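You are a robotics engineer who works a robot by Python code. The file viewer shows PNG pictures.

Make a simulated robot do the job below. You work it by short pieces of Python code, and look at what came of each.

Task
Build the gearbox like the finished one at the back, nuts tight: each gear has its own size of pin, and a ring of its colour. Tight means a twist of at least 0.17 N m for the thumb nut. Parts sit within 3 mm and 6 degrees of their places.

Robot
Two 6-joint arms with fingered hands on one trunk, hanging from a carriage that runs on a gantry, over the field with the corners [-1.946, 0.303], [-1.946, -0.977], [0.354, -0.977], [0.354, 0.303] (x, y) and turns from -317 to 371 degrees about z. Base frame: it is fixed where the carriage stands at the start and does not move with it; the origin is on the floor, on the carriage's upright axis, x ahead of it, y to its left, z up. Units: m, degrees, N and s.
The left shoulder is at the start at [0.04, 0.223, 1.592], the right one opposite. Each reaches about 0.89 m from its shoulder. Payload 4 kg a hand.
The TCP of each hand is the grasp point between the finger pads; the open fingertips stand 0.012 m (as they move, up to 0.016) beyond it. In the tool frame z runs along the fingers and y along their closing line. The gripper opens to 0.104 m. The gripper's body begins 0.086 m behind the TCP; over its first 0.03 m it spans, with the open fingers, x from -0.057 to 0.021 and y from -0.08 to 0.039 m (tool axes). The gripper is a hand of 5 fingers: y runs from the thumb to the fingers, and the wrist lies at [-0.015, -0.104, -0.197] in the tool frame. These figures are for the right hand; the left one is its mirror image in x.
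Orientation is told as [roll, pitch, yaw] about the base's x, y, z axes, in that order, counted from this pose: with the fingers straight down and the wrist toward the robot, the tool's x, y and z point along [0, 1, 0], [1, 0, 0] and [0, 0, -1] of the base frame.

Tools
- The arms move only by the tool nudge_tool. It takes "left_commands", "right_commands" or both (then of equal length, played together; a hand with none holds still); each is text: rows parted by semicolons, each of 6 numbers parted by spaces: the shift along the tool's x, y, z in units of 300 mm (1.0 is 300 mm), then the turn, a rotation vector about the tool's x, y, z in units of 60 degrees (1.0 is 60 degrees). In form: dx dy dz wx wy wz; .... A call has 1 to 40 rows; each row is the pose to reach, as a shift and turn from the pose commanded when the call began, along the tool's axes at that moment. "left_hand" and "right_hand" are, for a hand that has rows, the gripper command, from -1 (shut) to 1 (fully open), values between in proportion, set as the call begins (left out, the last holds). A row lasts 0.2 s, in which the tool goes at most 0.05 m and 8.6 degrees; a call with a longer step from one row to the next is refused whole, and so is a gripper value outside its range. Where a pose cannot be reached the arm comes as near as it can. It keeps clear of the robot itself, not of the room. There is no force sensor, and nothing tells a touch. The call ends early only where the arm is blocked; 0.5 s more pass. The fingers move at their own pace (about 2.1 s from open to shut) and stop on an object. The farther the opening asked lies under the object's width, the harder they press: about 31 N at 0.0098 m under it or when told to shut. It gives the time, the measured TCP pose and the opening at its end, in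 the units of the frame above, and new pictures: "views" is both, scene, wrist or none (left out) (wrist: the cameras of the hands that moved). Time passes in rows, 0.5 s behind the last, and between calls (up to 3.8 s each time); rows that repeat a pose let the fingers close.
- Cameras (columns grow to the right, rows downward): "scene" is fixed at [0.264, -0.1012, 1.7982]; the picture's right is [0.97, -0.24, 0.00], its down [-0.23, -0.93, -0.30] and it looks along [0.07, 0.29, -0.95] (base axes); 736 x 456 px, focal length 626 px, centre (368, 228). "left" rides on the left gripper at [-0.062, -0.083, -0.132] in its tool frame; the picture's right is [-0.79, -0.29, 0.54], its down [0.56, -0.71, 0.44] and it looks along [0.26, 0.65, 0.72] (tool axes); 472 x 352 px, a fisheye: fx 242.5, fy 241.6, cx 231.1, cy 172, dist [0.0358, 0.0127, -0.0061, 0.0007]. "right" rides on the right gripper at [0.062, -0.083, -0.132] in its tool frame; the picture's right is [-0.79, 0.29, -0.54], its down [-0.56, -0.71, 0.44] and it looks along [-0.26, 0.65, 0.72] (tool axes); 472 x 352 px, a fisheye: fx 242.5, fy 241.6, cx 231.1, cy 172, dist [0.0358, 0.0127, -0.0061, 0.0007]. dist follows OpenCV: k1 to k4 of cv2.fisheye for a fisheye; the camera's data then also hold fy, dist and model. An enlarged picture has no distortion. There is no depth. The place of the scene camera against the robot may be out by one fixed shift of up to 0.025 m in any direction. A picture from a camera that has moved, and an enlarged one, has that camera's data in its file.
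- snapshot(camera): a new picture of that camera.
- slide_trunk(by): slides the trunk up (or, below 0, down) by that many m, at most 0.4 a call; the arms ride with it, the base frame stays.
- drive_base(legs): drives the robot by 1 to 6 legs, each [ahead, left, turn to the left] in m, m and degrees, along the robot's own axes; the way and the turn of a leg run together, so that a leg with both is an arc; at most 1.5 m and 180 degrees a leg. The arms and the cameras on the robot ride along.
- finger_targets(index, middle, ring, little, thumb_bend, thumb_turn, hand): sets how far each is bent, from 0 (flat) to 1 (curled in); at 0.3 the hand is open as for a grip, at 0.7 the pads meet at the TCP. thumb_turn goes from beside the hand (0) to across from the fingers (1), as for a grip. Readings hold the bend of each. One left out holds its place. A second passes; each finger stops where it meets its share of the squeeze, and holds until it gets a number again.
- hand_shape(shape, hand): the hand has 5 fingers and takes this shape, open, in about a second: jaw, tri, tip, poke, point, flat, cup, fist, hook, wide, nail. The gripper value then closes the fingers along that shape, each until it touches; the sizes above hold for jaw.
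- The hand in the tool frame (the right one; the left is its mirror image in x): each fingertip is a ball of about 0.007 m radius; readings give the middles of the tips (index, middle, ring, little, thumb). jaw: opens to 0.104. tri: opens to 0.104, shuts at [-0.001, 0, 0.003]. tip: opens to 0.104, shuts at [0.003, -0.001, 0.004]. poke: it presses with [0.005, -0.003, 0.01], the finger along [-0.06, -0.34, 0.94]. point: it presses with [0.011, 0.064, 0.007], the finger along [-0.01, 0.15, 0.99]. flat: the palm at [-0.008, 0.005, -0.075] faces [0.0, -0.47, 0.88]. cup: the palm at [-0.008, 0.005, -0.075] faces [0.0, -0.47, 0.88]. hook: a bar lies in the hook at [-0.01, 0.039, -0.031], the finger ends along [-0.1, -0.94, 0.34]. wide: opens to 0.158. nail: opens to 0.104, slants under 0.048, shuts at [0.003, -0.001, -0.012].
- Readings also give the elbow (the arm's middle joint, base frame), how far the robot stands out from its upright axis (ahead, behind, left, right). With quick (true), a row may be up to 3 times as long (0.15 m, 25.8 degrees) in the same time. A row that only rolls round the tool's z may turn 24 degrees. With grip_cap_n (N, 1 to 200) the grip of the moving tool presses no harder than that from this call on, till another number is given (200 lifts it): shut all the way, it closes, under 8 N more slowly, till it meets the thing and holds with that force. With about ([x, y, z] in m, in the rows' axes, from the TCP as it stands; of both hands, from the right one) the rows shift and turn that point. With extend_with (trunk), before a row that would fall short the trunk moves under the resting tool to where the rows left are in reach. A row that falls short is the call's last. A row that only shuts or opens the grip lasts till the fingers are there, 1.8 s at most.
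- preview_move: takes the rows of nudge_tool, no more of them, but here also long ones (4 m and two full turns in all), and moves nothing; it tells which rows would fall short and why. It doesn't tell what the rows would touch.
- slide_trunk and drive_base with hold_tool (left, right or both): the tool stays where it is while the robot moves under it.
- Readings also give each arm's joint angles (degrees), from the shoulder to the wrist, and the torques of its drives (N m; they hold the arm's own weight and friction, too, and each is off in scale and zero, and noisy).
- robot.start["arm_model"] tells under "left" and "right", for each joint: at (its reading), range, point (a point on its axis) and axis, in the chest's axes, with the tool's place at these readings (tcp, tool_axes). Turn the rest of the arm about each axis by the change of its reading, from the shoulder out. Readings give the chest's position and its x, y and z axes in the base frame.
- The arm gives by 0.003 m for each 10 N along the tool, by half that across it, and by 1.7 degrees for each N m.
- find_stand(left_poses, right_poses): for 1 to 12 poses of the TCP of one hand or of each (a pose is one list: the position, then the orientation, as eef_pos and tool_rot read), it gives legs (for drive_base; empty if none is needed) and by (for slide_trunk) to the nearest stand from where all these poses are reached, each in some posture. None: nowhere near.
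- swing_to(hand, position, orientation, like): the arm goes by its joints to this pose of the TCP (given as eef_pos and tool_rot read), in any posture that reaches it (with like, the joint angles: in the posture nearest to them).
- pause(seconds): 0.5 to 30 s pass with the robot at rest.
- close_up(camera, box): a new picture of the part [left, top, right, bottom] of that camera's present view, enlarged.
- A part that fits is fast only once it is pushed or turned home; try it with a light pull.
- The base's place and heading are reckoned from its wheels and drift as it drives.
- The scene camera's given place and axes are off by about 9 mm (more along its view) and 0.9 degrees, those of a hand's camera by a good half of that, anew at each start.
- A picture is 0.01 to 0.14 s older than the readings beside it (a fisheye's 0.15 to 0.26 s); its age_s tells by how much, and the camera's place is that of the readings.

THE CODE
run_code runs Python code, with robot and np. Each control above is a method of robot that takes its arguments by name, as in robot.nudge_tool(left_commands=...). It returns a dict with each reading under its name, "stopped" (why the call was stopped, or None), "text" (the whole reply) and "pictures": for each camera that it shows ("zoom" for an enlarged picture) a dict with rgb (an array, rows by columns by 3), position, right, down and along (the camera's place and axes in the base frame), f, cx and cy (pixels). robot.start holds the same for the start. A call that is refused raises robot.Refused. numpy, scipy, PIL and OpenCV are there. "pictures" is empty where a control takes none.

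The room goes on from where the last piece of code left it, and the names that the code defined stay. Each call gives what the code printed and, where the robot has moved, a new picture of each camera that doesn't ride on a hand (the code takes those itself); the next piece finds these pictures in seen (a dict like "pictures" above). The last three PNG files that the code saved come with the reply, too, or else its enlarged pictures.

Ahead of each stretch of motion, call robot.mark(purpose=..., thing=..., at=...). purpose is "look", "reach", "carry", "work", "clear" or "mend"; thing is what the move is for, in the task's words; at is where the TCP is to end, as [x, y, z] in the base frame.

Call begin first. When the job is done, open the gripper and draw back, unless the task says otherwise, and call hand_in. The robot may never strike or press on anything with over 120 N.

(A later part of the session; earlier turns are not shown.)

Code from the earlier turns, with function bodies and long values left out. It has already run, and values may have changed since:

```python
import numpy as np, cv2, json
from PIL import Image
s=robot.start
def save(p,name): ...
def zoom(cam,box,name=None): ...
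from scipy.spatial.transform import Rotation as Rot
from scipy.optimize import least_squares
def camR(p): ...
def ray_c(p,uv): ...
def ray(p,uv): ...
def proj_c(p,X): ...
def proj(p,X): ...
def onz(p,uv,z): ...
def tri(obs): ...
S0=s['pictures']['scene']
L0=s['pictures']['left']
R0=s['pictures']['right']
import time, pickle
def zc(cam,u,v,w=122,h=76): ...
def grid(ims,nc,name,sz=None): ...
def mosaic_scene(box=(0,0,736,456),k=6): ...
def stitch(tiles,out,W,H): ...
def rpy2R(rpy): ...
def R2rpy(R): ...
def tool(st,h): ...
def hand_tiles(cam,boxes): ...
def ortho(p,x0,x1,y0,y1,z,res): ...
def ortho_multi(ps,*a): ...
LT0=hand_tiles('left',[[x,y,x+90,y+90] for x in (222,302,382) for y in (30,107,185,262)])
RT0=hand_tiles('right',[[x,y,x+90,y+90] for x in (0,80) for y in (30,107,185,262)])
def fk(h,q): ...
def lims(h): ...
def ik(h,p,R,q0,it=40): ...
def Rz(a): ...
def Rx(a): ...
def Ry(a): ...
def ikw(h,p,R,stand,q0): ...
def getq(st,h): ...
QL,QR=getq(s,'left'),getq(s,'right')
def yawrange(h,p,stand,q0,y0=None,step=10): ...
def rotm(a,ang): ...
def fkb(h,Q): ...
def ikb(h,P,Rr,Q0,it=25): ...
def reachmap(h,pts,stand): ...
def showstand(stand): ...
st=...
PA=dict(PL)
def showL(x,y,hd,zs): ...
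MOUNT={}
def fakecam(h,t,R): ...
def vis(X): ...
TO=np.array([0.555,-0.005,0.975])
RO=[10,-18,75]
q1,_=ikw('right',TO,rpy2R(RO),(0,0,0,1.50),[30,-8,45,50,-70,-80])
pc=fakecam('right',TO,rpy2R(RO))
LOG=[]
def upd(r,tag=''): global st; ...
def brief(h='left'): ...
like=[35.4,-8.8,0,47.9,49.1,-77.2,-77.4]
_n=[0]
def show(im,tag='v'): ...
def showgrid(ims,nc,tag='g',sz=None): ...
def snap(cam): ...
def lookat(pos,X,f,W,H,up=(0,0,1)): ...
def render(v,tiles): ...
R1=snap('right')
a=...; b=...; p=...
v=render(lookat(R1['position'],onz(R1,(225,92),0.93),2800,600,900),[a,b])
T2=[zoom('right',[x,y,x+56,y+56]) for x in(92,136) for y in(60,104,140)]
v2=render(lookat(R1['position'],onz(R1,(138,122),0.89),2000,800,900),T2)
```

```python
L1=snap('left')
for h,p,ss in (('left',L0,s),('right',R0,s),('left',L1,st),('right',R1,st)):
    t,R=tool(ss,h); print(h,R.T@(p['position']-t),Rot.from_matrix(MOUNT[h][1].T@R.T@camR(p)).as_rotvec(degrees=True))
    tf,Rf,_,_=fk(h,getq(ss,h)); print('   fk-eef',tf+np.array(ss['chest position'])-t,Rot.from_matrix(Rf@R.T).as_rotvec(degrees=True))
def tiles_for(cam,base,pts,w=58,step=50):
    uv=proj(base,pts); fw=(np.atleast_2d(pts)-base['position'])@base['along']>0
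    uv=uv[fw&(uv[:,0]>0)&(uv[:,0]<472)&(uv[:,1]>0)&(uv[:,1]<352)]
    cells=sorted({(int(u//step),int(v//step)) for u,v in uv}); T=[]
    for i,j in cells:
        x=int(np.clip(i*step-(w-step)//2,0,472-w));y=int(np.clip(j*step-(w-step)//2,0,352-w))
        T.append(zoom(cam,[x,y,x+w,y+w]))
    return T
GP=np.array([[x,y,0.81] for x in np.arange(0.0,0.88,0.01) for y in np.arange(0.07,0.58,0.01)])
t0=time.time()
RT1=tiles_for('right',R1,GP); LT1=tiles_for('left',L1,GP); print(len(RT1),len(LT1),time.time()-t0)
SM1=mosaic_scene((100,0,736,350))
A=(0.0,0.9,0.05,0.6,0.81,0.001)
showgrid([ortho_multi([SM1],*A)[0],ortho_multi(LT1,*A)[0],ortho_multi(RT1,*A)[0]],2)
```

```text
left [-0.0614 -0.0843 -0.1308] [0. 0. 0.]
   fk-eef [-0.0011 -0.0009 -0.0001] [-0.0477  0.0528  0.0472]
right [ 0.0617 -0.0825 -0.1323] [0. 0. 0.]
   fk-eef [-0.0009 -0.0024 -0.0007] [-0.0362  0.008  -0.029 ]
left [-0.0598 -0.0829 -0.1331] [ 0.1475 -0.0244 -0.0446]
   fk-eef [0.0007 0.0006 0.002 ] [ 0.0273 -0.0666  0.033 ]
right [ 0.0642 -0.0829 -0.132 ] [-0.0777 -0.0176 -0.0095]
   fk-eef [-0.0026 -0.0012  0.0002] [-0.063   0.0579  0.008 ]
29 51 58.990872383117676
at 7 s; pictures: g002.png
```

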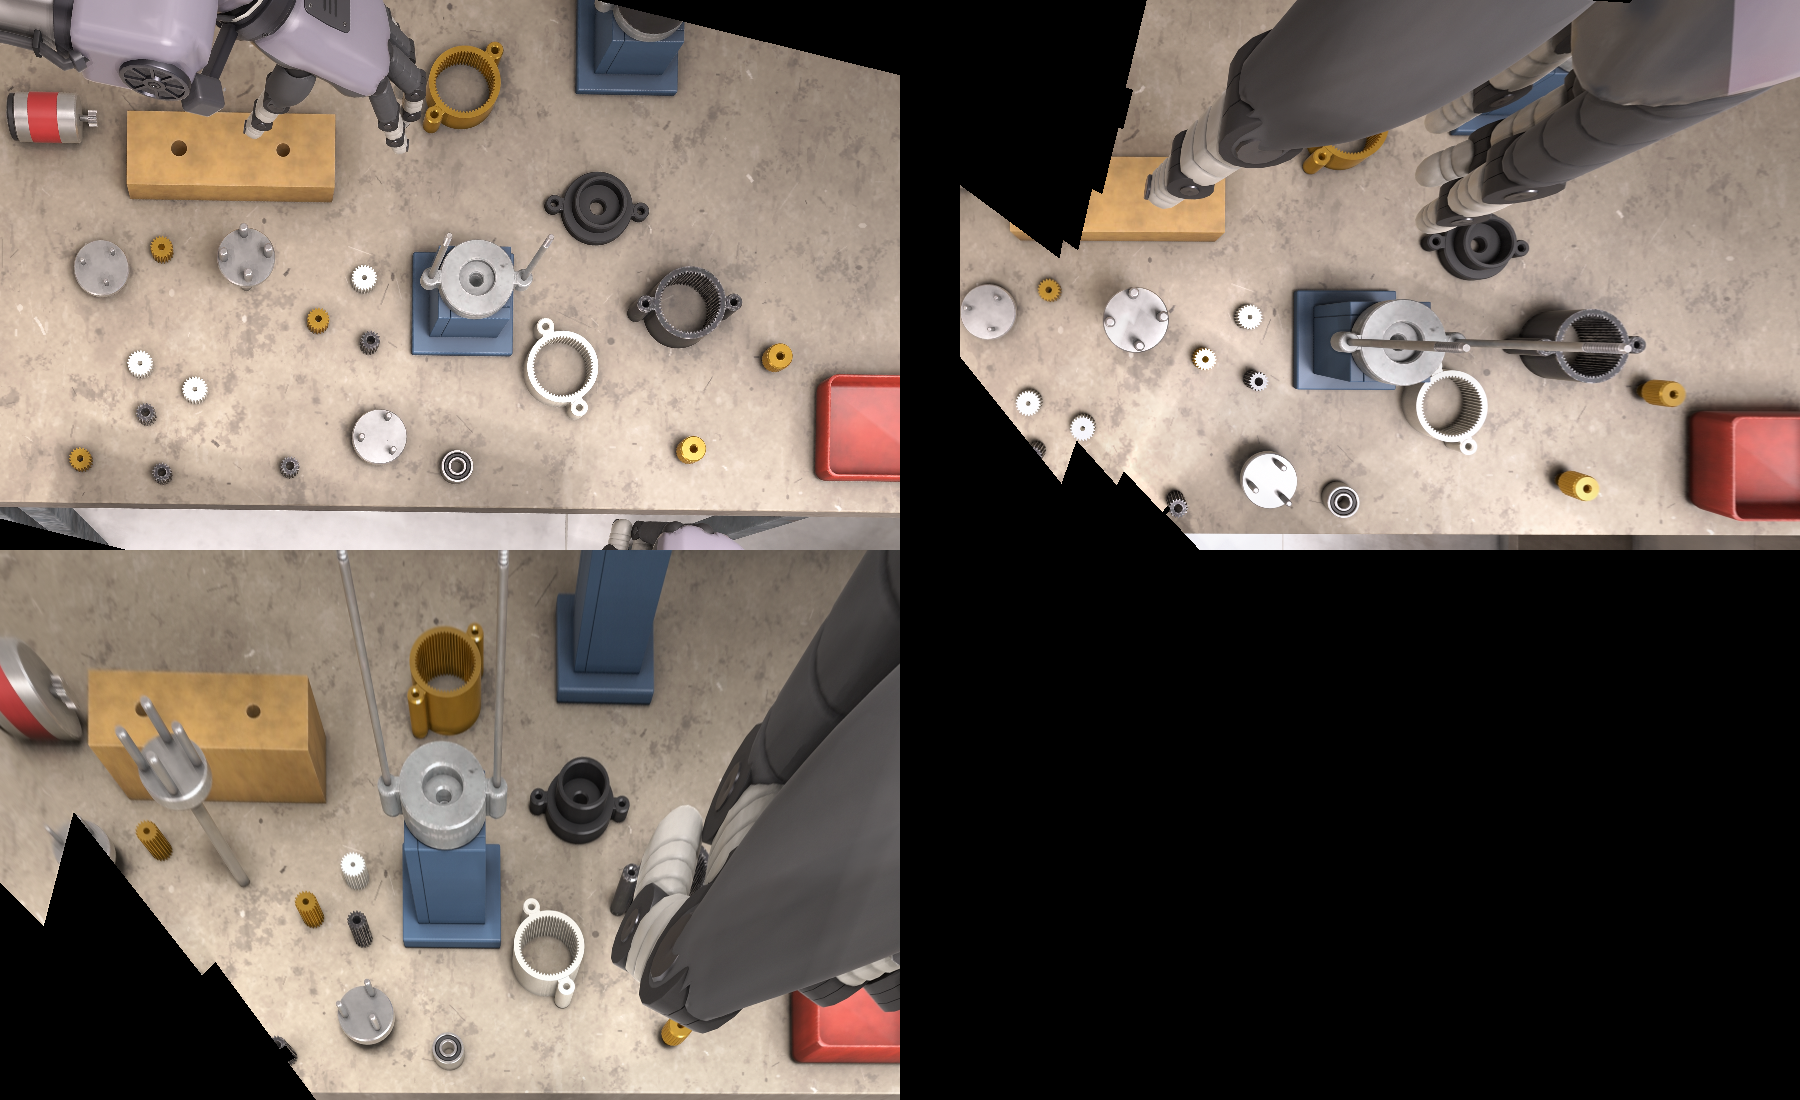

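```python
print(L0['position'],L1['position'],R1['position'],L0['along'],L1['along'])
print(fk('left',QL)[0],fk('left',getq(st,'left'))[0],fk('right',getq(st,'right'))[0],TO+rpy2R(RO)@MOUNT['right'][0])
def hp(I,m,s1=1.0,s2=8):
    g=cv2.cvtColor(I,cv2.COLOR_RGB2GRAY).astype(np.float32);g=np.log(g+10);w=(m>0).astype(np.float32)
    f=lambda sg:cv2.GaussianBlur(g*w,(0,0),sg)/np.maximum(cv2.GaussianBlur(w,(0,0),sg),1e-3)
    return (f(s1)-f(s2))*w
def tablemask(I,m):
    f=cv2.GaussianBlur(I,(0,0),1.5).astype(np.float32)+1;r,g,b=f[...,0],f[...,1],f[...,2]
    ok=(m>0)&(r/b>1.10)&(r/b<1.48)&(g>70)&(r/g<1.22)&(g/b>1.04)
    return ok
def setpose(p,pos,C):
    o=dict(p);o['position']=np.array(pos);o['right'],o['down'],o['along']=np.array(C).T;return o
def match(Ia,ma,Ib,mb,half,search,step,thr=0.5):
    Ha,Hb=hp(Ia,ma),hp(Ib,mb);Ta,Tb=tablemask(Ia,ma),tablemask(Ib,mb);out=[]
    H,W=Ha.shape
    for y in range(half,H-half,step):
        for x in range(half,W-half,step):
            if Tb[y-half:y+half,x-half:x+half].mean()<0.985: continue
            y0,y1,x0,x1=max(0,y-half-search),min(H,y+half+search),max(0,x-half-search),min(W,x+half+search)
            c=cv2.matchTemplate(Ha[y0:y1,x0:x1],Hb[y-half:y+half,x-half:x+half],cv2.TM_CCOEFF_NORMED)
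            j,i=np.unravel_index(c.argmax(),c.shape)
            if c[j,i]<thr or j in(0,c.shape[0]-1) or i in(0,c.shape[1]-1): continue
            if Ta[y0+j:y0+j+2*half,x0+i:x0+i+2*half].mean()<0.97: continue
            g=np.array([c[j,i+1]-c[j,i-1],c[j+1,i]-c[j-1,i]])/2
            hxy=(c[j+1,i+1]+c[j-1,i-1]-c[j+1,i-1]-c[j-1,i+1])/4
            Hs=np.array([[c[j,i+1]+c[j,i-1]-2*c[j,i],hxy],[hxy,c[j+1,i]+c[j-1,i]-2*c[j,i]]])
            d=-np.linalg.solve(Hs,g)
            if np.abs(d).max()>1: continue
            out.append([x0+i+half+d[0],y0+j+half+d[1],x,y,c[j,i]])
    return np.array(out).reshape(-1,5)
def px2w(uv,A): return np.stack([A[0]+uv[:,0]*A[5],A[3]-uv[:,1]*A[5],np.full(len(uv),A[4])],1)
A=(0.0,0.9,0.05,0.6,0.81,0.001)
Is,ms=ortho_multi([SM1],*A)
VIEWS={'L0':dict(h='left',tiles=LT0,base=L0,st=s),'R0':dict(h='right',tiles=RT0,base=R0,st=s),'L1':dict(h='left',tiles=LT1,base=L1,st=st),'R1':dict(h='right',tiles=RT1,base=R1,st=st)}
for k,V in VIEWS.items():
    I,m=ortho_multi(V['tiles'],*A); M=match(Is,ms,I,m,20,60,16,0.5)
    Hh,inl=cv2.findHomography(M[:,2:4],M[:,:2],cv2.RANSAC,1.5);M=M[inl[:,0]>0]
    V['ds']=(px2w(M[:,:2],A)-SM1['position'])@camR(SM1);V['dh']=(px2w(M[:,2:4],A)-V['base']['position'])@camR(V['base'])
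    print(k,len(inl),len(M),(M[:,:2]-M[:,2:4]).mean(0))
```

```text
[0.2216 0.268  1.2079] [0.2222 0.2695 1.1187] [ 0.4872 -0.1123  1.084 ] [ 0.6455  0.2589 -0.7186] [ 0.6474  0.2578 -0.7172]
[ 0.3051  0.3302 -0.5149] [ 0.3059  0.3302 -0.515 ] [ 0.5549 -0.0053 -0.5273] [ 0.4865 -0.1134  1.0832]
L0 369 351 [ 22.3169 -34.6799]
R0 250 241 [ 10.0015 -31.2587]
L1 367 336 [ 23.2368 -33.1463]
R1 197 171 [  9.8355 -44.7352]
at 7 s; pictures: none, as the robot has not moved
```

```python
def rv(v): return Rot.from_rotvec(v).as_matrix()
def toolest(h,ss,base,cmd=None):
    t,R=tool(ss,h); ts=[t];Rs=[R];w=[1.0];wr=[1.0]
    Rc=camR(base)@MOUNT[h][1].T; ts.append(base['position']-Rc@MOUNT[h][0]);Rs.append(Rc);w.append(1.5);wr.append(1.0)
    if cmd is not None: ts.append(np.array(cmd[0]));Rs.append(cmd[1]);w.append(3.0);wr.append(0.5)
    tf,Rf,_,_=fk(h,getq(ss,h)); Rch=np.array(ss['chest axes']).T; ts.append(Rch@tf+np.array(ss['chest position']));Rs.append(Rch@Rf);w.append(0.7);wr.append(1.0)
    return np.average(ts,0,w),Rot.from_matrix(Rs).mean(wr).as_matrix()
for k,V in VIEWS.items(): V['tool']=toolest(V['h'],V['st'],V['base'],(TO,rpy2R(RO)) if k=='R1' else None)
SPOS0=SM1['position'].copy();SR0=camR(SM1)
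CAL={}
def BA(views,verbose=True,extra=None):
    ks=list(views);n=len(ks)
    def unpack(x):
        c=dict(sp=SPOS0+x[0:3],sR=rv(x[3:6])@SR0,zt=0.81+x[6])
        c['left']=(MOUNT['left'][0]+x[7:10],rv(x[10:13])@MOUNT['left'][1]);c['right']=(MOUNT['right'][0]+x[13:16],rv(x[16:19])@MOUNT['right'][1])
        for i,k in enumerate(ks):
            V=views[k];d=x[19+6*i:25+6*i];t=V['tool'][0]+d[:3];R=rv(d[3:])@V['tool'][1];m=c[V['h']]
            c[k]=(t+R@m[0],R@m[1])
        return c
    def res(x):
        c=unpack(x);r=[x[0:3]/0.02,x[3:6]/0.012,[x[6]/0.05],x[7:10]/0.003,x[10:13]/0.006,x[13:16]/0.003,x[16:19]/0.006]
        for i,k in enumerate(ks):
            V=views[k];d=x[19+6*i:25+6*i];r+=[d[:3]/0.0006,d[3:]/0.0008]
            sub=slice(None,None,max(1,len(V['ds'])//120))
            D=V['ds'][sub]@c['sR'].T;X=c['sp']+D*((c['zt']-c['sp'][2])/D[:,2])[:,None]
            D2=V['dh'][sub]@c[k][1].T;X2=c[k][0]+D2*((c['zt']-c[k][0][2])/D2[:,2])[:,None]
            e=(X-X2)[:,:2];V['e']=e;e=e/0.0003;r.append((e/(1+(e**2).sum(1,keepdims=True)/4)**0.25).ravel())
        if extra: r.append(extra(c))
        return np.concatenate(r)
    o=least_squares(res,np.zeros(19+6*n),x_scale=0.001,method='lm');res(o.x)
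    c=unpack(o.x);sd=np.sqrt(np.diag(np.linalg.inv(o.jac.T@o.jac)))
    if verbose:
        x=o.x
        print('scene d',x[:3]*1e3,np.degrees(x[3:6]),'sd',sd[:3]*1e3);print('zt',c['zt'],sd[6]*1e3)
        print('left',x[7:10]*1e3,np.degrees(x[10:13]),'sd',sd[7:10]*1e3,np.degrees(sd[10:13]));print('right',x[13:16]*1e3,np.degrees(x[16:19]),'sd',sd[13:16]*1e3)
        for i,k in enumerate(ks): print(k,len(views[k]['ds']),'med err mm %.3f'%(np.median(np.linalg.norm(views[k]['e'],axis=1))*1e3),(x[19+6*i:22+6*i]*1e3).round(2),np.degrees(x[22+6*i:25+6*i]).round(3))
    return c
CAL=BA(VIEWS)
def rematch(V,pose,A,half=24,search=6,step=24):
    Is,ms=ortho_multi([setpose(SM1,CAL['sp'],CAL['sR'])],*A)
    I,m=ortho_multi([setpose(t,*pose) for t in V['tiles']],*A); M=match(Is,ms,I,m,half,search,step,0.6)
    Hh,inl=cv2.findHomography(M[:,2:4],M[:,:2],cv2.RANSAC,1.0);M=M[inl[:,0]>0]
    V['ds']=(px2w(M[:,:2],A)-CAL['sp'])@CAL['sR'];V['dh']=(px2w(M[:,2:4],A)-pose[0])@pose[1]
for k,V in VIEWS.items(): rematch(V,CAL[k],(0.0,0.88,0.06,0.56,CAL['zt'],0.0005))
CAL=BA(VIEWS)
```

```text
scene d [-14.5153 -17.2413 -17.85  ] [-0.891  -0.845   0.6003] sd [1.9343 1.3119 3.7575]
zt 0.8032275032781333 2.376554479612858
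left [-1.7619  8.2071  2.8034] [-0.3185  0.0112 -0.3079] sd [1.6542 2.0082 2.0923] [0.0359 0.0363 0.1456]
right [ 2.1642 -3.225  -1.8908] [-0.3607 -0.8256 -0.077 ] sd [0.8531 0.9692 2.0786]
L0 351 med err mm 0.238 [ 0.38  0.52 -0.43] [ 0.018 -0.04   0.002]
R0 241 med err mm 0.187 [-0.34  0.01 -0.33] [-0.024  0.045  0.029]
L1 336 med err mm 0.224 [-0.05 -0.59  0.32] [-0.016  0.038  0.007]
R1 171 med err mm 0.336 [0.02 0.07 0.46] [ 0.051  0.007 -0.032]
scene d [-17.3289 -18.9244 -10.4226] [-0.8685 -0.8027  0.6512] sd [1.914  1.3118 3.7629]
zt 0.8004357634699835 2.3786579689330156
left [0.8017 4.3347 1.8004] [-0.2985  0.0257 -0.3514] sd [1.6595 2.0134 2.0919] [0.0355 0.0359 0.145 ]
right [ 3.1822 -4.1825 -2.517 ] [-0.3506 -0.8073 -0.1158] sd [0.8536 0.9685 2.0784]
L0 936 med err mm 0.077 [0.36 0.58 0.08] [ 0.02  -0.036 -0.003]
R0 602 med err mm 0.064 [-0.1   0.08 -0.03] [-0.016  0.046  0.035]
L1 878 med err mm 0.064 [-0.18 -0.55 -0.15] [-0.02   0.032  0.01 ]
R1 630 med err mm 0.059 [-0.05 -0.09  0.11] [ 0.049  0.001 -0.04 ]
at 7 s; pictures: none, as the robot has not moved
```

```python
def ctiles(k): return [setpose(t,*CAL[k]) for t in VIEWS[k]['tiles']]
def scn(): return setpose(SM1,CAL['sp'],CAL['sR'])
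def vview(tiles,X,mmpx,W,H,up=(0,0,1)):
    pos=tiles[0]['position'];f=np.linalg.norm(np.array(X)-pos)/(mmpx*1e-3)
    return render(lookat(pos,X,f,W,H,up),tiles)
def grab(cam,pose,X,rad,w=None):
    """fresh zoom tiles round X, given the camera's corrected pose"""
    base=setpose(SM1 if cam=='scene' else L0,*pose)
    if cam=='scene': base=setpose(S0,*pose)
    d=np.array(X)-pose[0];d/=np.linalg.norm(d);a=np.cross(d,[0,0,1.]);a/=np.linalg.norm(a);b=np.cross(d,a)
    rad=np.broadcast_to(rad,2)
    uv=proj(base,[np.array(X)+a*i*rad[0]+b*j*rad[1] for i in(-1,0,1) for j in(-1,0,1)])
    Wd,Hd,w,h=(736,456,118,74) if cam=='scene' else (472,352,w or 58,w or 58)
    lo=np.maximum(uv.min(0),0);hi=np.minimum(uv.max(0),[Wd,Hd]);T=[]
    if (hi<=lo).any(): return []
    def cs(l,hh,w,mx):
        n=max(1,int(np.ceil((hh-l-w)/(w-6)))+1)
        return [int(np.clip(round(c-w/2),0,mx-w)) for c in([(l+hh)/2] if n==1 else np.linspace(l+w/2,hh-w/2,n))]
    for y in cs(lo[1],hi[1],h,Hd):
        for x in cs(lo[0],hi[0],w,Wd): T.append(setpose(zoom(cam,[x,y,x+w,y+h]),*pose))
    return T
zt=CAL['zt'];SC=scn()
sc6=lambda u,v:(u*6-600,v*6)
P0={}
for k,(u,v,z) in dict(bear=(448,250,.008),c3m=(398,245,.02),c4=(295,166,.055),c3s=(213,190,.017),w1=(365,159,.01),w2=(282,243,.01),w3=(246,236,.01),y1=(345,188,.013),y2=(246,171,.013),y3=(220,300,.013),b1=(378,192,.018),b2=(349,274,.018),b3=(255,264,.018),b4=(272,297,.018),n1=(610,146,.016),n2=(581,207,.016),wring=(491,180,.018),yring=(393,51,.02),bring=(549,131,.03),cover=(484,95,.007),base=(428,145,.07),motor=(166,118,.02)).items():
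    P0[k]=onz(SC,sc6(u,v),zt+z);print(k,P0[k])
ims=[vview(ctiles('R1'),P0[k]-[0,0,dz],0.2,400,400)['rgb'] for k,dz in(('bear',.004),('c3m',0.005),('c4',0.02),('b1',0.01),('y1',0.005),('w1',0.005),('n2',0.008),('cover',0))]
showgrid(ims,4)
ims=[vview(ctiles('L1'),P0[k]-[0,0,dz],0.2,400,400)['rgb'] for k,dz in(('bear',.004),('c3m',0.005),('c3s',0.0),('b1',0.01),('n1',0.008),('n2',0.008),('bring',0.015),('wring',0.01))]
showgrid(ims,4)
```

```text
bear [0.4492 0.1009 0.8084]
c3m [0.3707 0.1242 0.8204]
c4 [0.2372 0.2797 0.8554]
c3s [0.0974 0.2842 0.8174]
w1 [0.3542 0.2852 0.8104]
w2 [0.19   0.1721 0.8104]
w3 [0.1356 0.1967 0.8104]
y1 [0.3097 0.2408 0.8134]
y2 [0.1555 0.307  0.8134]
y3 [0.0782 0.1021 0.8134]
b1 [0.3608 0.2199 0.8184]
b2 [0.2838 0.096  0.8184]
b3 [0.1423 0.1454 0.8184]
b4 [0.1586 0.0873 0.8184]
n1 [0.7653 0.2135 0.8164]
n2 [0.6811 0.1204 0.8164]
wring [0.5489 0.1986 0.8184]
yring [0.4484 0.4712 0.8204]
bring [0.6661 0.2578 0.8304]
cover [0.5859 0.3584 0.8074]
base [0.4513 0.2616 0.8704]
motor [0.0412 0.4292 0.8204]
at 7 s; pictures: g003.png, g004.png
```

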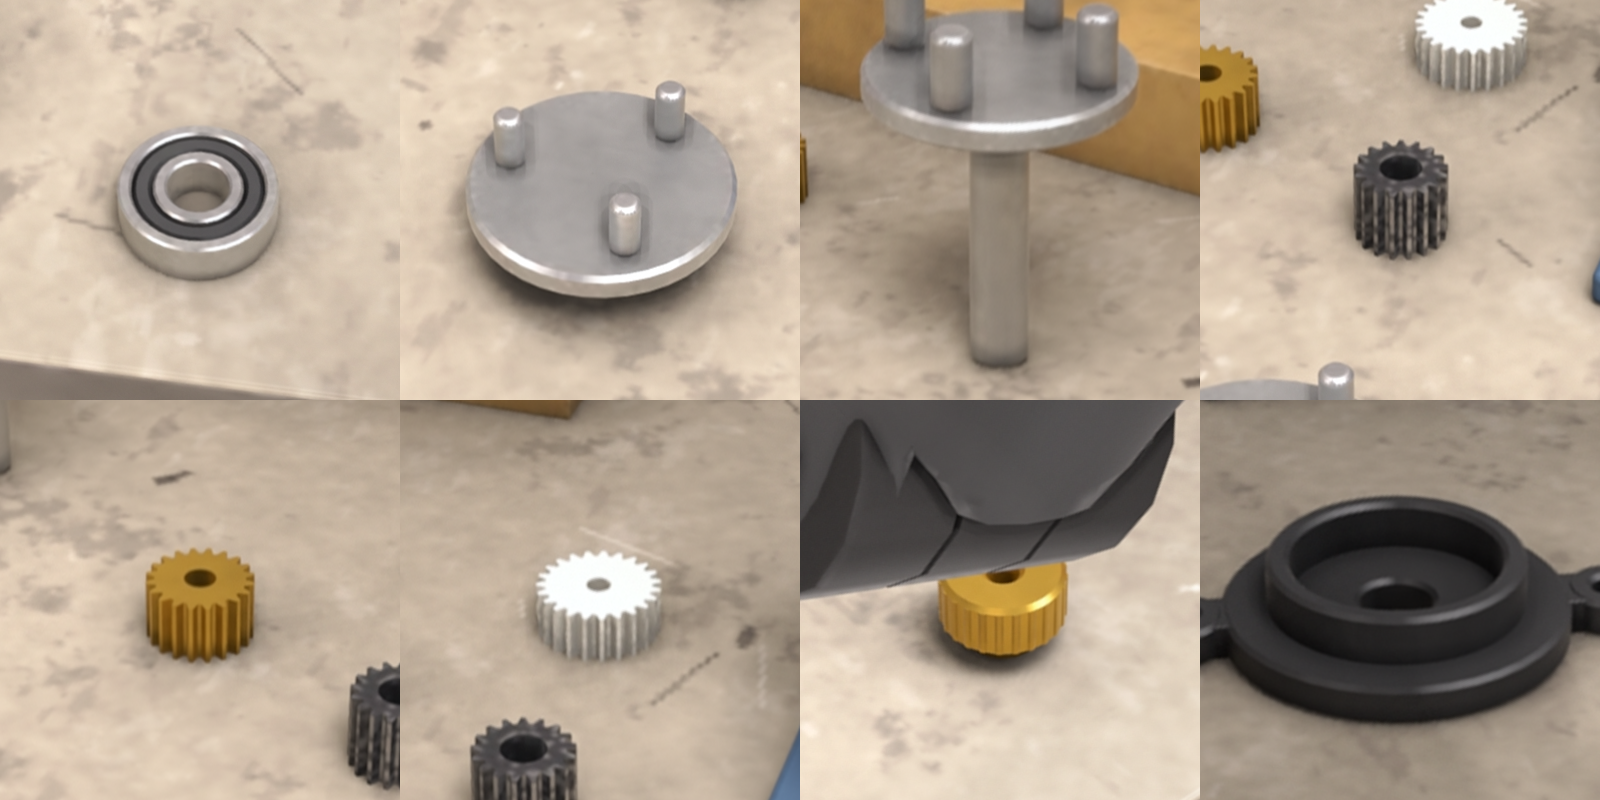

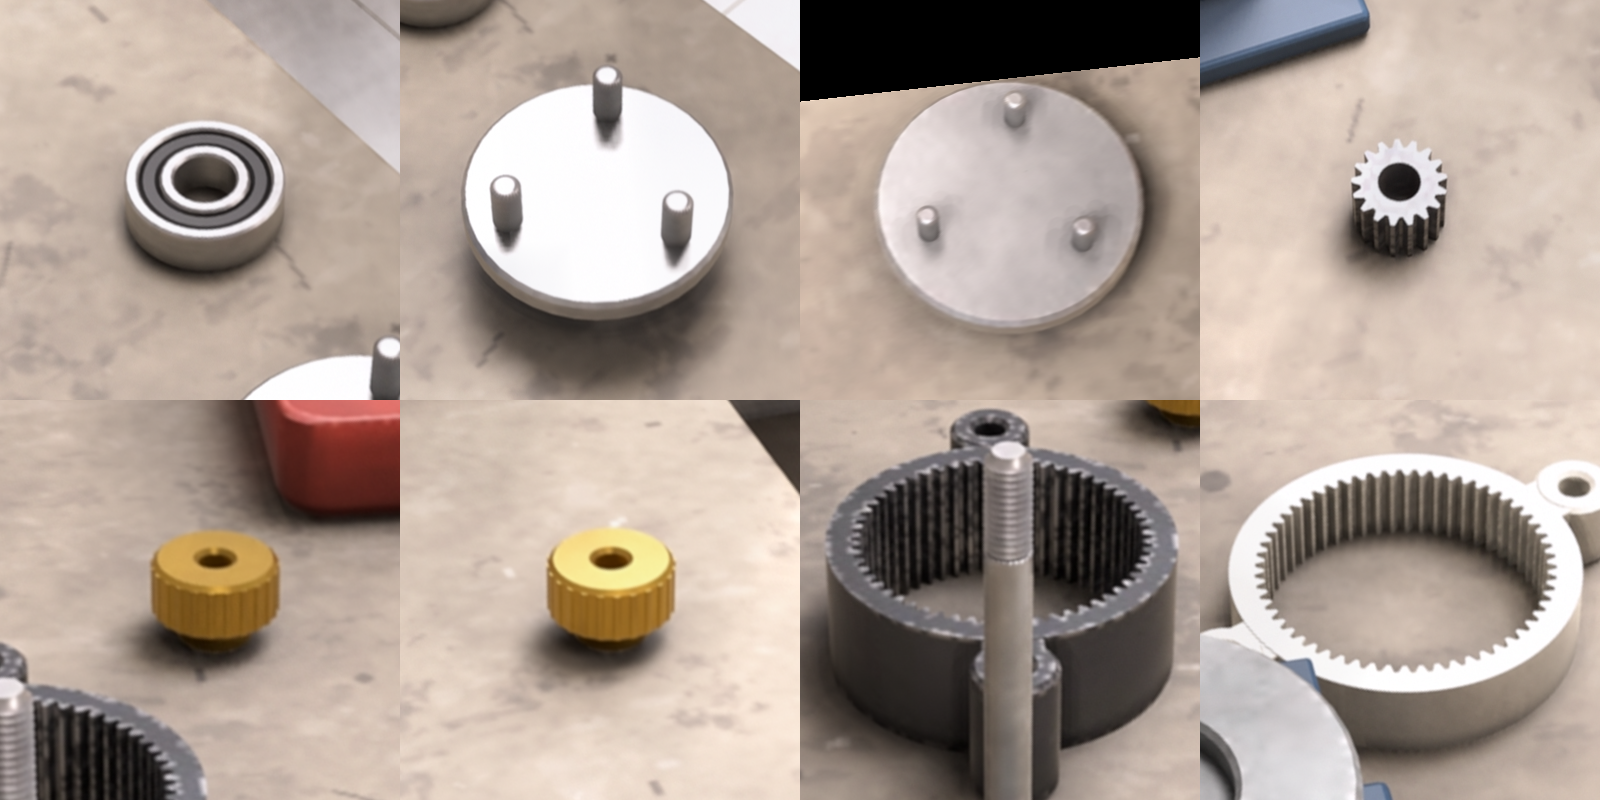

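```python
def VV(k,X,mmpx=0.2,W=400,H=400):
    pos=CAL[k][0] if k!='S' else CAL['sp']
    return lookat(pos,X,np.linalg.norm(np.array(X)-pos)/(mmpx*1e-3),W,H)
def T3(nm,*obs):
    X,e=tri(obs);print('%-10s'%nm,X,'h=%.1f'%((X[2]-zt)*1e3),(e*1e3).round(2));return X
a=VV('R1',P0['bear']-[0,0,.004]);b=VV('L1',P0['bear']-[0,0,.004]);T3('bear',(a,(198.5,188)),(b,(205,179)))
a=VV('R1',P0['c3m']-[0,0,.005]);b=VV('L1',P0['c3m']-[0,0,.005])
T3('c3m pinN',(a,(270,89)),(b,(106,183)));T3('c3m pinE',(a,(225,201)),(b,(208,74)));T3('c3m pinW',(a,(109,116)),(b,(278,199)))
T3('c3m disc',(a,(203,187)),(b,(198,194)))
a=VV('R1',P0['b1']-[0,0,.01]);b=VV('L1',P0['b1']-[0,0,.01]);T3('b1',(a,(201,166)),(b,(199,181)))
ims=[vview([SC],P0[k],0.2,400,400,up=(0,1,0))['rgb'] for k in('y1','w1','c4','c3s','n1','cover','bring','wring')]
showgrid(ims,4)
ims=[vview(ctiles('R1'),P0['base']+[0,0,0.02],0.15,800,900)['rgb'],vview([SC],P0['base']+[0,0,0.02],0.15,800,900,up=(0,1,0))['rgb']]
showgrid(ims,2)
```

```text
bear       [0.4492 0.0996 0.8099] h=9.4 [0.05 0.05]
c3m pinN   [0.3776 0.1424 0.833 ] h=32.6 [0.06 0.06]
c3m pinE   [0.3824 0.1102 0.833 ] h=32.6 [0.01 0.01]
c3m pinW   [0.3521 0.122  0.8329] h=32.4 [0.02 0.02]
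c3m disc   [0.3707 0.125  0.8184] h=17.9 [0.21 0.21]
b1         [0.361  0.22   0.8169] h=16.5 [0.03 0.03]
at 7 s; pictures: g005.png, g006.png
```

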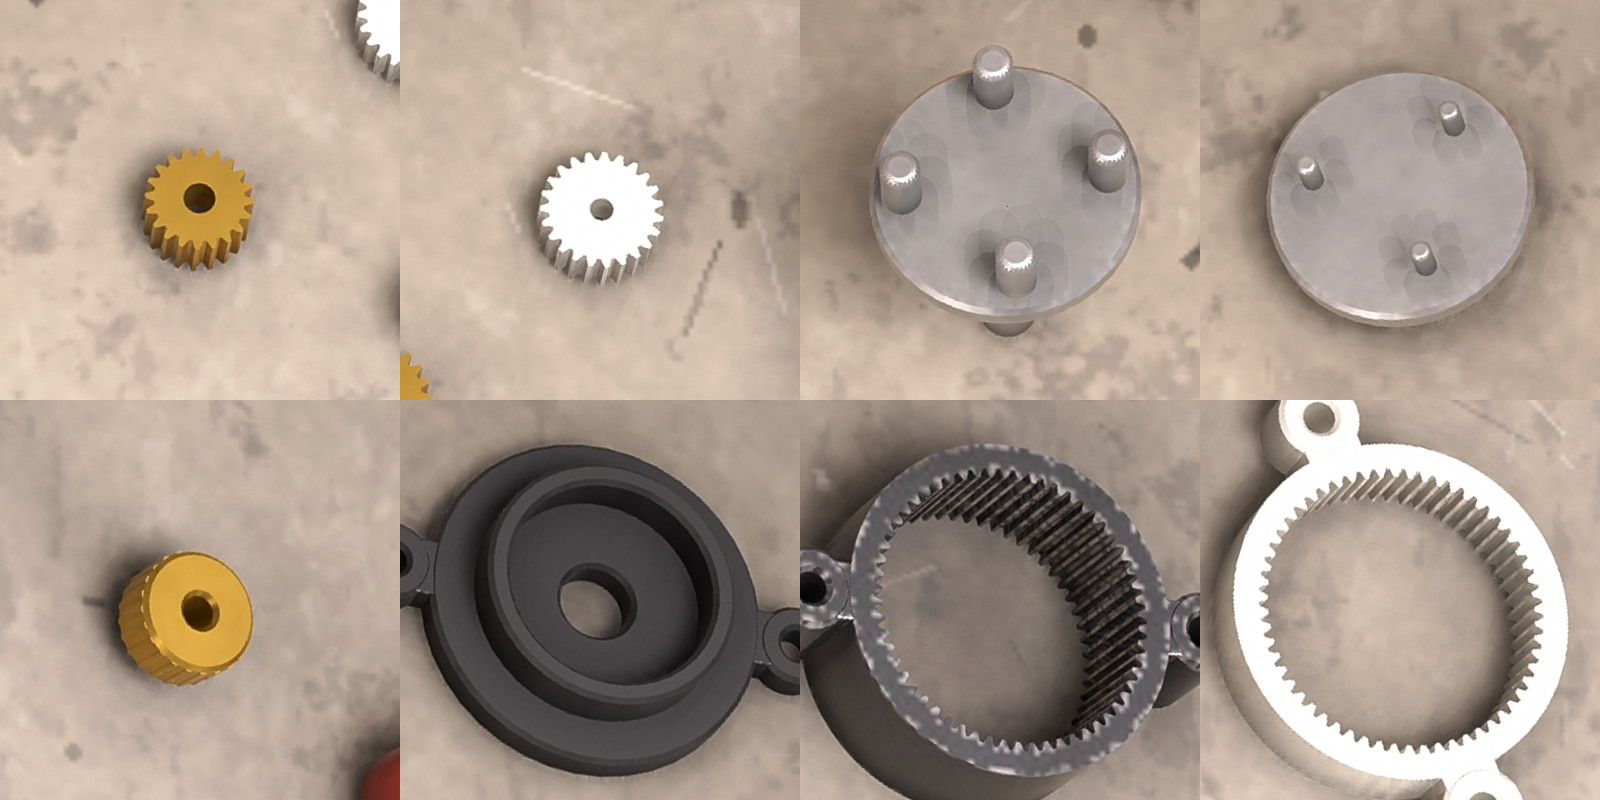

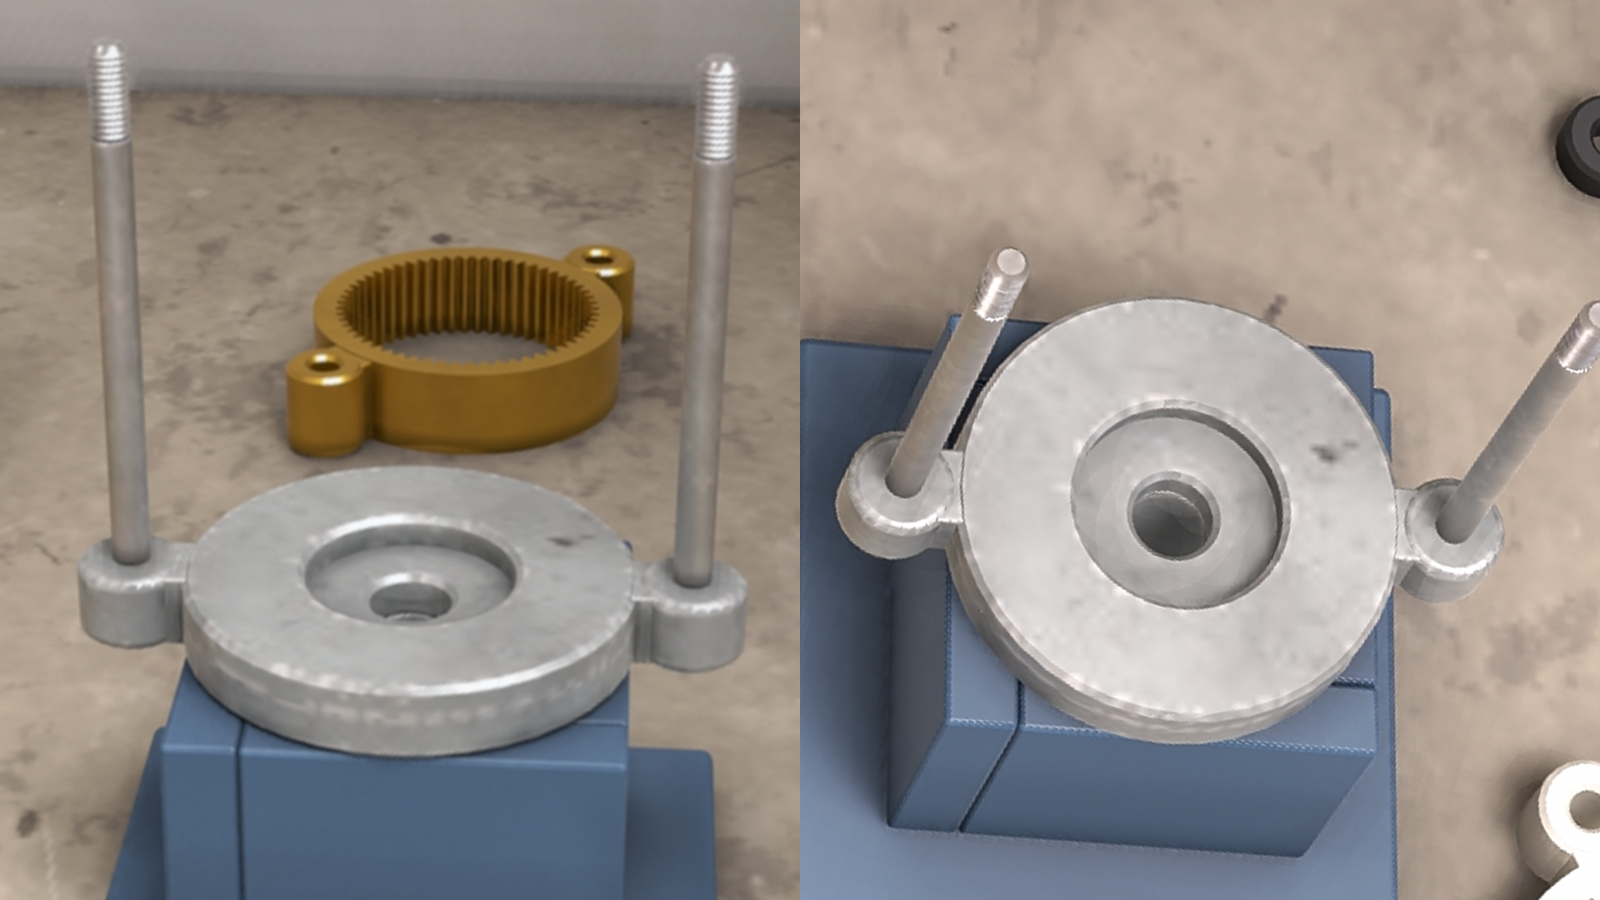

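```python
from scipy.ndimage import map_coordinates
def circ(c,r,a0=0,a1=360,n=60,R=None):
    a=np.radians(np.linspace(a0,a1,n));P=np.stack([r*np.cos(a),r*np.sin(a),0*a],1)
    return np.array(c)+(P if R is None else P@R.T)
def azto(v,c,R=None):
    d=v['position']-np.array(c); d=d if R is None else R.T@d; return np.degrees(np.arctan2(d[1],d[0]))
def front(v,c,r,half=80,n=30,R=None): a=azto(v,c,R);return circ(c,r,a-half,a+half,n,R)
def back(v,c,r,half=80,n=30,R=None): a=azto(v,c,R)+180;return circ(c,r,a-half,a+half,n,R)
def sil(v,c,r,z0,z1,n=12,R=None):
    R=np.eye(3) if R is None else R
    d=R.T@(v['position']-np.array(c));a=np.arctan2(d[1],d[0]);b=np.arccos(min(1,r/np.hypot(d[0],d[1])))
    return [np.array(c)+np.array([[r*np.cos(a+sg*b),r*np.sin(a+sg*b),z] for z in np.linspace(z0,z1,n)])@R.T for sg in(-1,1)]
def edgefit(model,x0,views,sig=None,rngs=(6,4,3,2,2),blur=1.0,verbose=False):
    x=np.array(x0,float);x0=x.copy();sig=np.full(len(x),1e3) if sig is None else np.array(sig,float)
    ims=[cv2.GaussianBlur(np.sqrt(v['rgb'].astype(np.float32)+8)*16,(0,0),blur) for v in views]
    for rg in rngs:
        data=[]
        for v,im in zip(views,ims):
            cs=model(x,v);uv=[proj(v,c) for c in cs];tn=np.concatenate([np.gradient(u,axis=0) for u in uv]);uv=np.concatenate(uv)
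            nn=np.stack([-tn[:,1],tn[:,0]],1);nn/=np.linalg.norm(nn,axis=1)[:,None]+1e-9
            ts=np.arange(-rg-1,rg+1.01,0.25);Pp=uv[:,None]+nn[:,None]*ts[None,:,None]-0.5
            pr=np.stack([map_coordinates(im[...,c],[Pp[...,1],Pp[...,0]],order=1,mode='nearest') for c in range(3)],-1)
            g=np.linalg.norm(pr[:,8:]-pr[:,:-8],axis=2)/2;tt=ts[4:-4]
            j=(g*np.exp(-0.5*(tt/(rg*1.2))**2)).argmax(1);gm=g[np.arange(len(j)),j]
            ok=(j>0)&(j<len(tt)-1)&(uv[:,0]>2)&(uv[:,1]>2)&(uv[:,0]<im.shape[1]-2)&(uv[:,1]<im.shape[0]-2)
            data.append((uv+nn*tt[j][:,None],nn,np.minimum(gm/6,1)*ok))
        def res(x):
            r=[(x-x0)/sig]
            for v,(tg,nn,w) in zip(views,data):
                e=((proj(v,np.concatenate(model(x,v)))-tg)*nn).sum(1)*w/0.7;r.append(e/(1+e**2/2)**0.25)
            return np.concatenate(r)
        o=least_squares(res,x,x_scale='jac');x=o.x
    if verbose: print('rms',np.sqrt(np.mean(o.fun**2)))
    return x
def overlay(v,curves,col=(0,255,0),pts=None):
    im=v['rgb'].copy()
    for c in curves:
        for u in proj(v,c)-0.5:
            if np.abs(u).max()<1e4: cv2.circle(im,(int(u[0]*16),int(u[1]*16)),10,col,-1,cv2.LINE_AA,4)
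    return im
a=VV('R1',P0['base']+[0,0,0.02],0.15,800,900);b=lookat(CAL['sp'],P0['base']+[0,0,0.02],np.linalg.norm(P0['base']+[0,0,0.02]-CAL['sp'])/0.15e-3,800,900,(0,1,0))
T3('rodL top',(a,(107,45)),(b,(210,263)));T3('rodR top',(a,(718,60)),(b,(797,315)));T3('base',(a,(411,572)),(b,(381,505)));T3('seat',(a,(411,598)),(b,(374,517)))
T3('rodL thr',(a,(112,139)),(b,(190,308)))
def VS(X,mmpx=0.2,W=400,H=400): return lookat(CAL['sp'],X,np.linalg.norm(np.array(X)-CAL['sp'])/(mmpx*1e-3),W,H,(0,1,0))
T3('y1',(VV('R1',P0['y1']-[0,0,.005]),(200,178)),(VS(P0['y1']),(199,198)))
T3('w1',(VV('R1',P0['w1']-[0,0,.005]),(198.5,184)),(VS(P0['w1']),(201.5,209)))
a=VV('R1',P0['c4']-[0,0,.02]);b=VS(P0['c4'])
T3('c4 pinS',(a,(151,31)),(b,(216,253)));T3('c4 pinE',(a,(297,12)),(b,(309,146)));T3('c4 disc',(a,(200,72)),(b,(205,190)))
a=VV('L1',P0['c3s']);b=VS(P0['c3s'])
T3('c3s pinW',(a,(215,99)),(b,(107,165)));T3('c3s pinS',(a,(128,213)),(b,(222,250)));T3('c3s pinN',(a,(283,223)),(b,(250,110)));T3('c3s disc',(a,(210,200)),(b,(200,193)))
T3('n1',(VV('L1',P0['n1']-[0,0,.008]),(215.5,158)),(VS(P0['n1']),(200,210)))
T3('bring',(VV('L1',P0['bring']-[0,0,.015]),(202,141)),(VS(P0['bring']),(210,210)))
T3('wring',(VV('L1',P0['wring']-[0,0,.01]),(205,172)),(VS(P0['wring']),(200,211)))
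T3('cover',(VV('R1',P0['cover']),(197,157)),(VS(P0['cover']),(211,185)));T3('cover floor',(VV('R1',P0['cover']),(198,197)),(VS(P0['cover']),(198,201)))
```

```text
rodL top   [0.4098 0.2608 0.9531] h=152.6 [0.13 0.13]
rodR top   [0.4953 0.2611 0.9532] h=152.8 [0.23 0.23]
base       [0.453  0.261  0.8698] h=69.4 [0.01 0.01]
seat       [0.453  0.2608 0.8653] h=64.9 [0.07 0.07]
rodL thr   [0.4099 0.2599 0.9392] h=138.8 [0.31 0.31]
y1         [0.3095 0.2412 0.8134] h=13.0 [0. 0.]
w1         [0.3545 0.2833 0.8105] h=10.1 [0.01 0.01]
c4 pinS    [0.2405 0.2571 0.8821] h=81.6 [0. 0.]
c4 pinE    [0.2587 0.2798 0.8816] h=81.1 [0.08 0.08]
c4 disc    [0.2383 0.2779 0.8647] h=64.3 [0.02 0.02]
c3s pinW   [0.08   0.2892 0.8265] h=26.0 [0.11 0.11]
c3s pinS   [0.103  0.2694 0.8273] h=26.8 [0.34 0.34]
c3s pinN   [0.1089 0.2987 0.828 ] h=27.6 [0.27 0.27]
c3s disc   [0.0972 0.2862 0.8163] h=15.9 [0.05 0.05]
n1         [0.7641 0.2106 0.8186] h=18.1 [0.08 0.08]
bring      [0.6698 0.2573 0.8271] h=26.7 [0.01 0.01]
wring      [0.55   0.1974 0.8149] h=14.4 [0.06 0.06]
cover      [0.5847 0.3568 0.8181] h=17.7 [0.22 0.22]
cover floor [0.5852 0.3576 0.8086] h=8.2 [0.12 0.12]
at 7 s; pictures: none, as the robot has not moved
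```

```python
def otop(tiles,c,half,res=0.0001):
    return ortho_multi(tiles,c[0]-half,c[0]+half-res/2,c[1]-half+res/2,c[1]+half,c[2],res)[0]
def polar(tiles,c,r,n=720):
    P=circ(c,r,0,360-360/n,n);out=np.zeros((n,3));wt=np.zeros(n)
    for p in tiles:
        uv=proj(p,P)-0.5;im=np.asarray(p['rgb']);h,w=im.shape[:2];m=np.minimum(np.minimum(uv[:,0],w-1-uv[:,0]),np.minimum(uv[:,1],h-1-uv[:,1])).clip(0,30)
        if m.max()<=0: continue
        out+=np.stack([map_coordinates(im[...,k],[uv[:,1],uv[:,0]],order=1,output=float) for k in range(3)],1)*m[:,None];wt+=m
    return out/np.maximum(wt,1e-6)[:,None]
G={'w1':[0.3545,0.2833,0.8105],'y1':[0.3095,0.2412,0.8134],'b1':[0.361,0.22,0.8165]}
ims=[otop([SC],G[k],0.016,0.00008) for k in G]+[otop(ctiles('L1'),G['b1'],0.016,0.00008)]
showgrid(ims,4)
for k,r in(('w1',.0115),('y1',.010),('b1',.0085)):
    f=np.abs(np.fft.rfft(polar([SC] if k!='b1' else ctiles('L1'),G[k],r).sum(1)));print(k,f[10:40].argmax()+10)
RG={'wring':[0.55,0.1974,0.8152],'bring':[0.6698,0.2573,0.8268],'yring':list(onz(SC,sc6(393.5,50.5),zt+0.019))}
for k in RG:
    for r in(0.0275,0.028,0.0285,0.029):
        f=np.abs(np.fft.rfft(polar([SC],RG[k],r).sum(1)));print(k,r,f[40:80].argmax()+40,f[40:80].max().round())
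showgrid([otop([SC],RG[k],0.055,0.0002) for k in RG],3)
```

```text
w1 23
y1 20
b1 17
wring 0.0275 55 11233.0
wring 0.028 58 31578.0
wring 0.0285 58 47495.0
wring 0.029 58 54801.0
bring 0.0275 56 11021.0
bring 0.028 58 15031.0
bring 0.0285 59 26083.0
bring 0.029 59 38969.0
yring 0.0275 54 14098.0
yring 0.028 57 9126.0
yring 0.0285 57 9521.0
yring 0.029 59 8358.0
at 7 s; pictures: g007.png, g008.png
```

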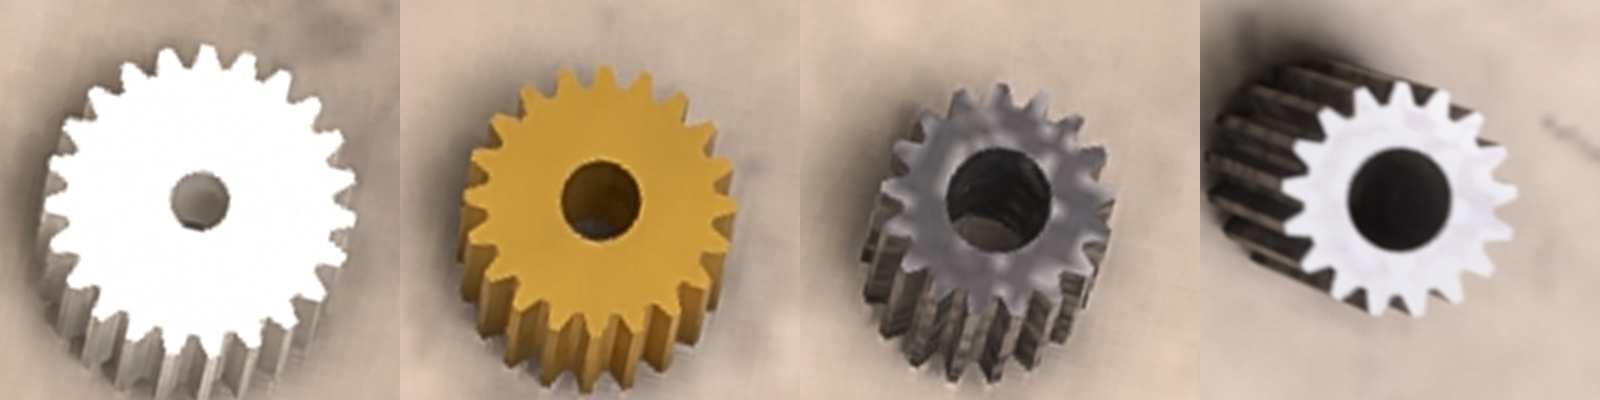

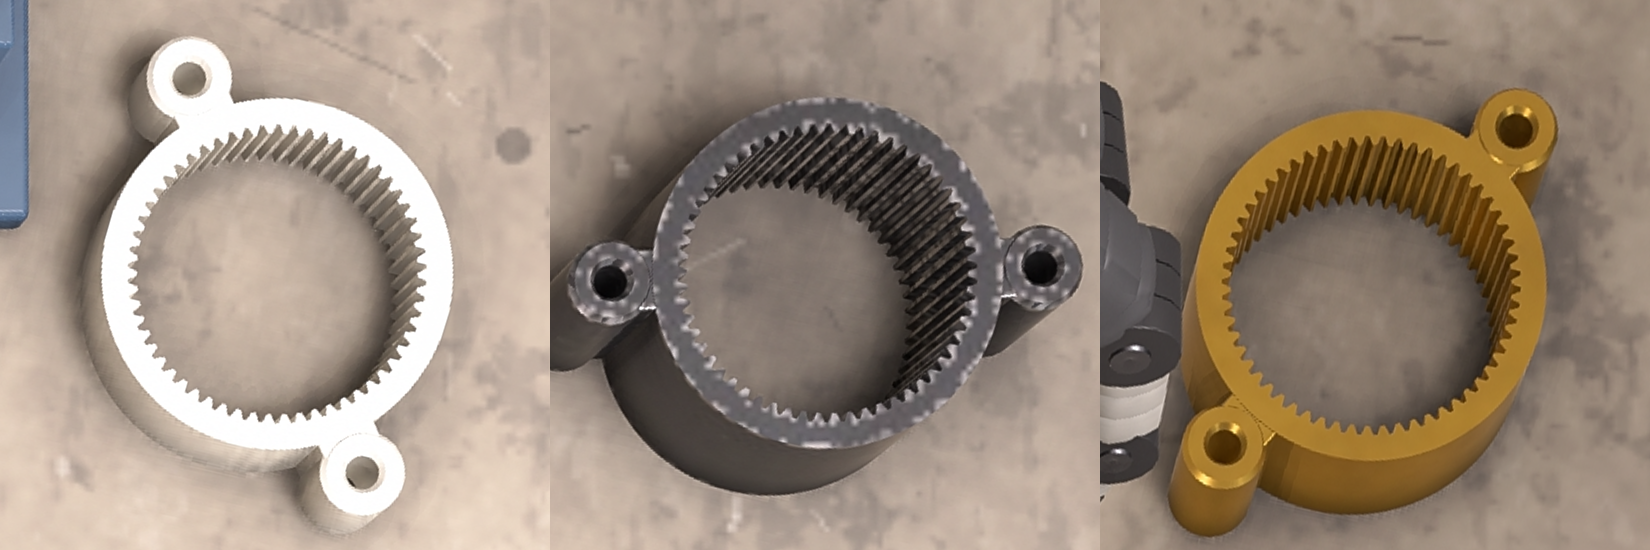

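```python
robot.mark(purpose='reach',thing='bearing',at=[0.449,0.0996,0.816])
upd(robot.hand_shape(shape='tri',hand='left'))
print(st['left_bend'],st['left_fingertips'],st['left_gripper_width'])
tL,RL=toolest('left',st,snap('left'))
X=tL+[-0.01,0.01,0.06]
a=vview(grab('scene',(CAL['sp'],CAL['sR']),X,0.1),X,0.25,800,800)
b=vview(grab('right',CAL['R1'],X,0.09),X,0.25,800,800)
showgrid([a['rgb'],b['rgb']],2)
show(cv2.resize(snap('left')['rgb'],None,fx=2,fy=2))
```

```text
[0.3, 0.3, 0.93, 0.92, 0.3, 0.98] [[-0.0114, 0.0578, 0.0034], [0.0105, 0.059, 0.0044], [0.0264, -0.0065, -0.0517], [0.0413, -0.0116, -0.0551], [0.0003, -0.0594, 0.0015]] 0.1037
at 7 s; pictures: scene, g009.png, v010.png
```

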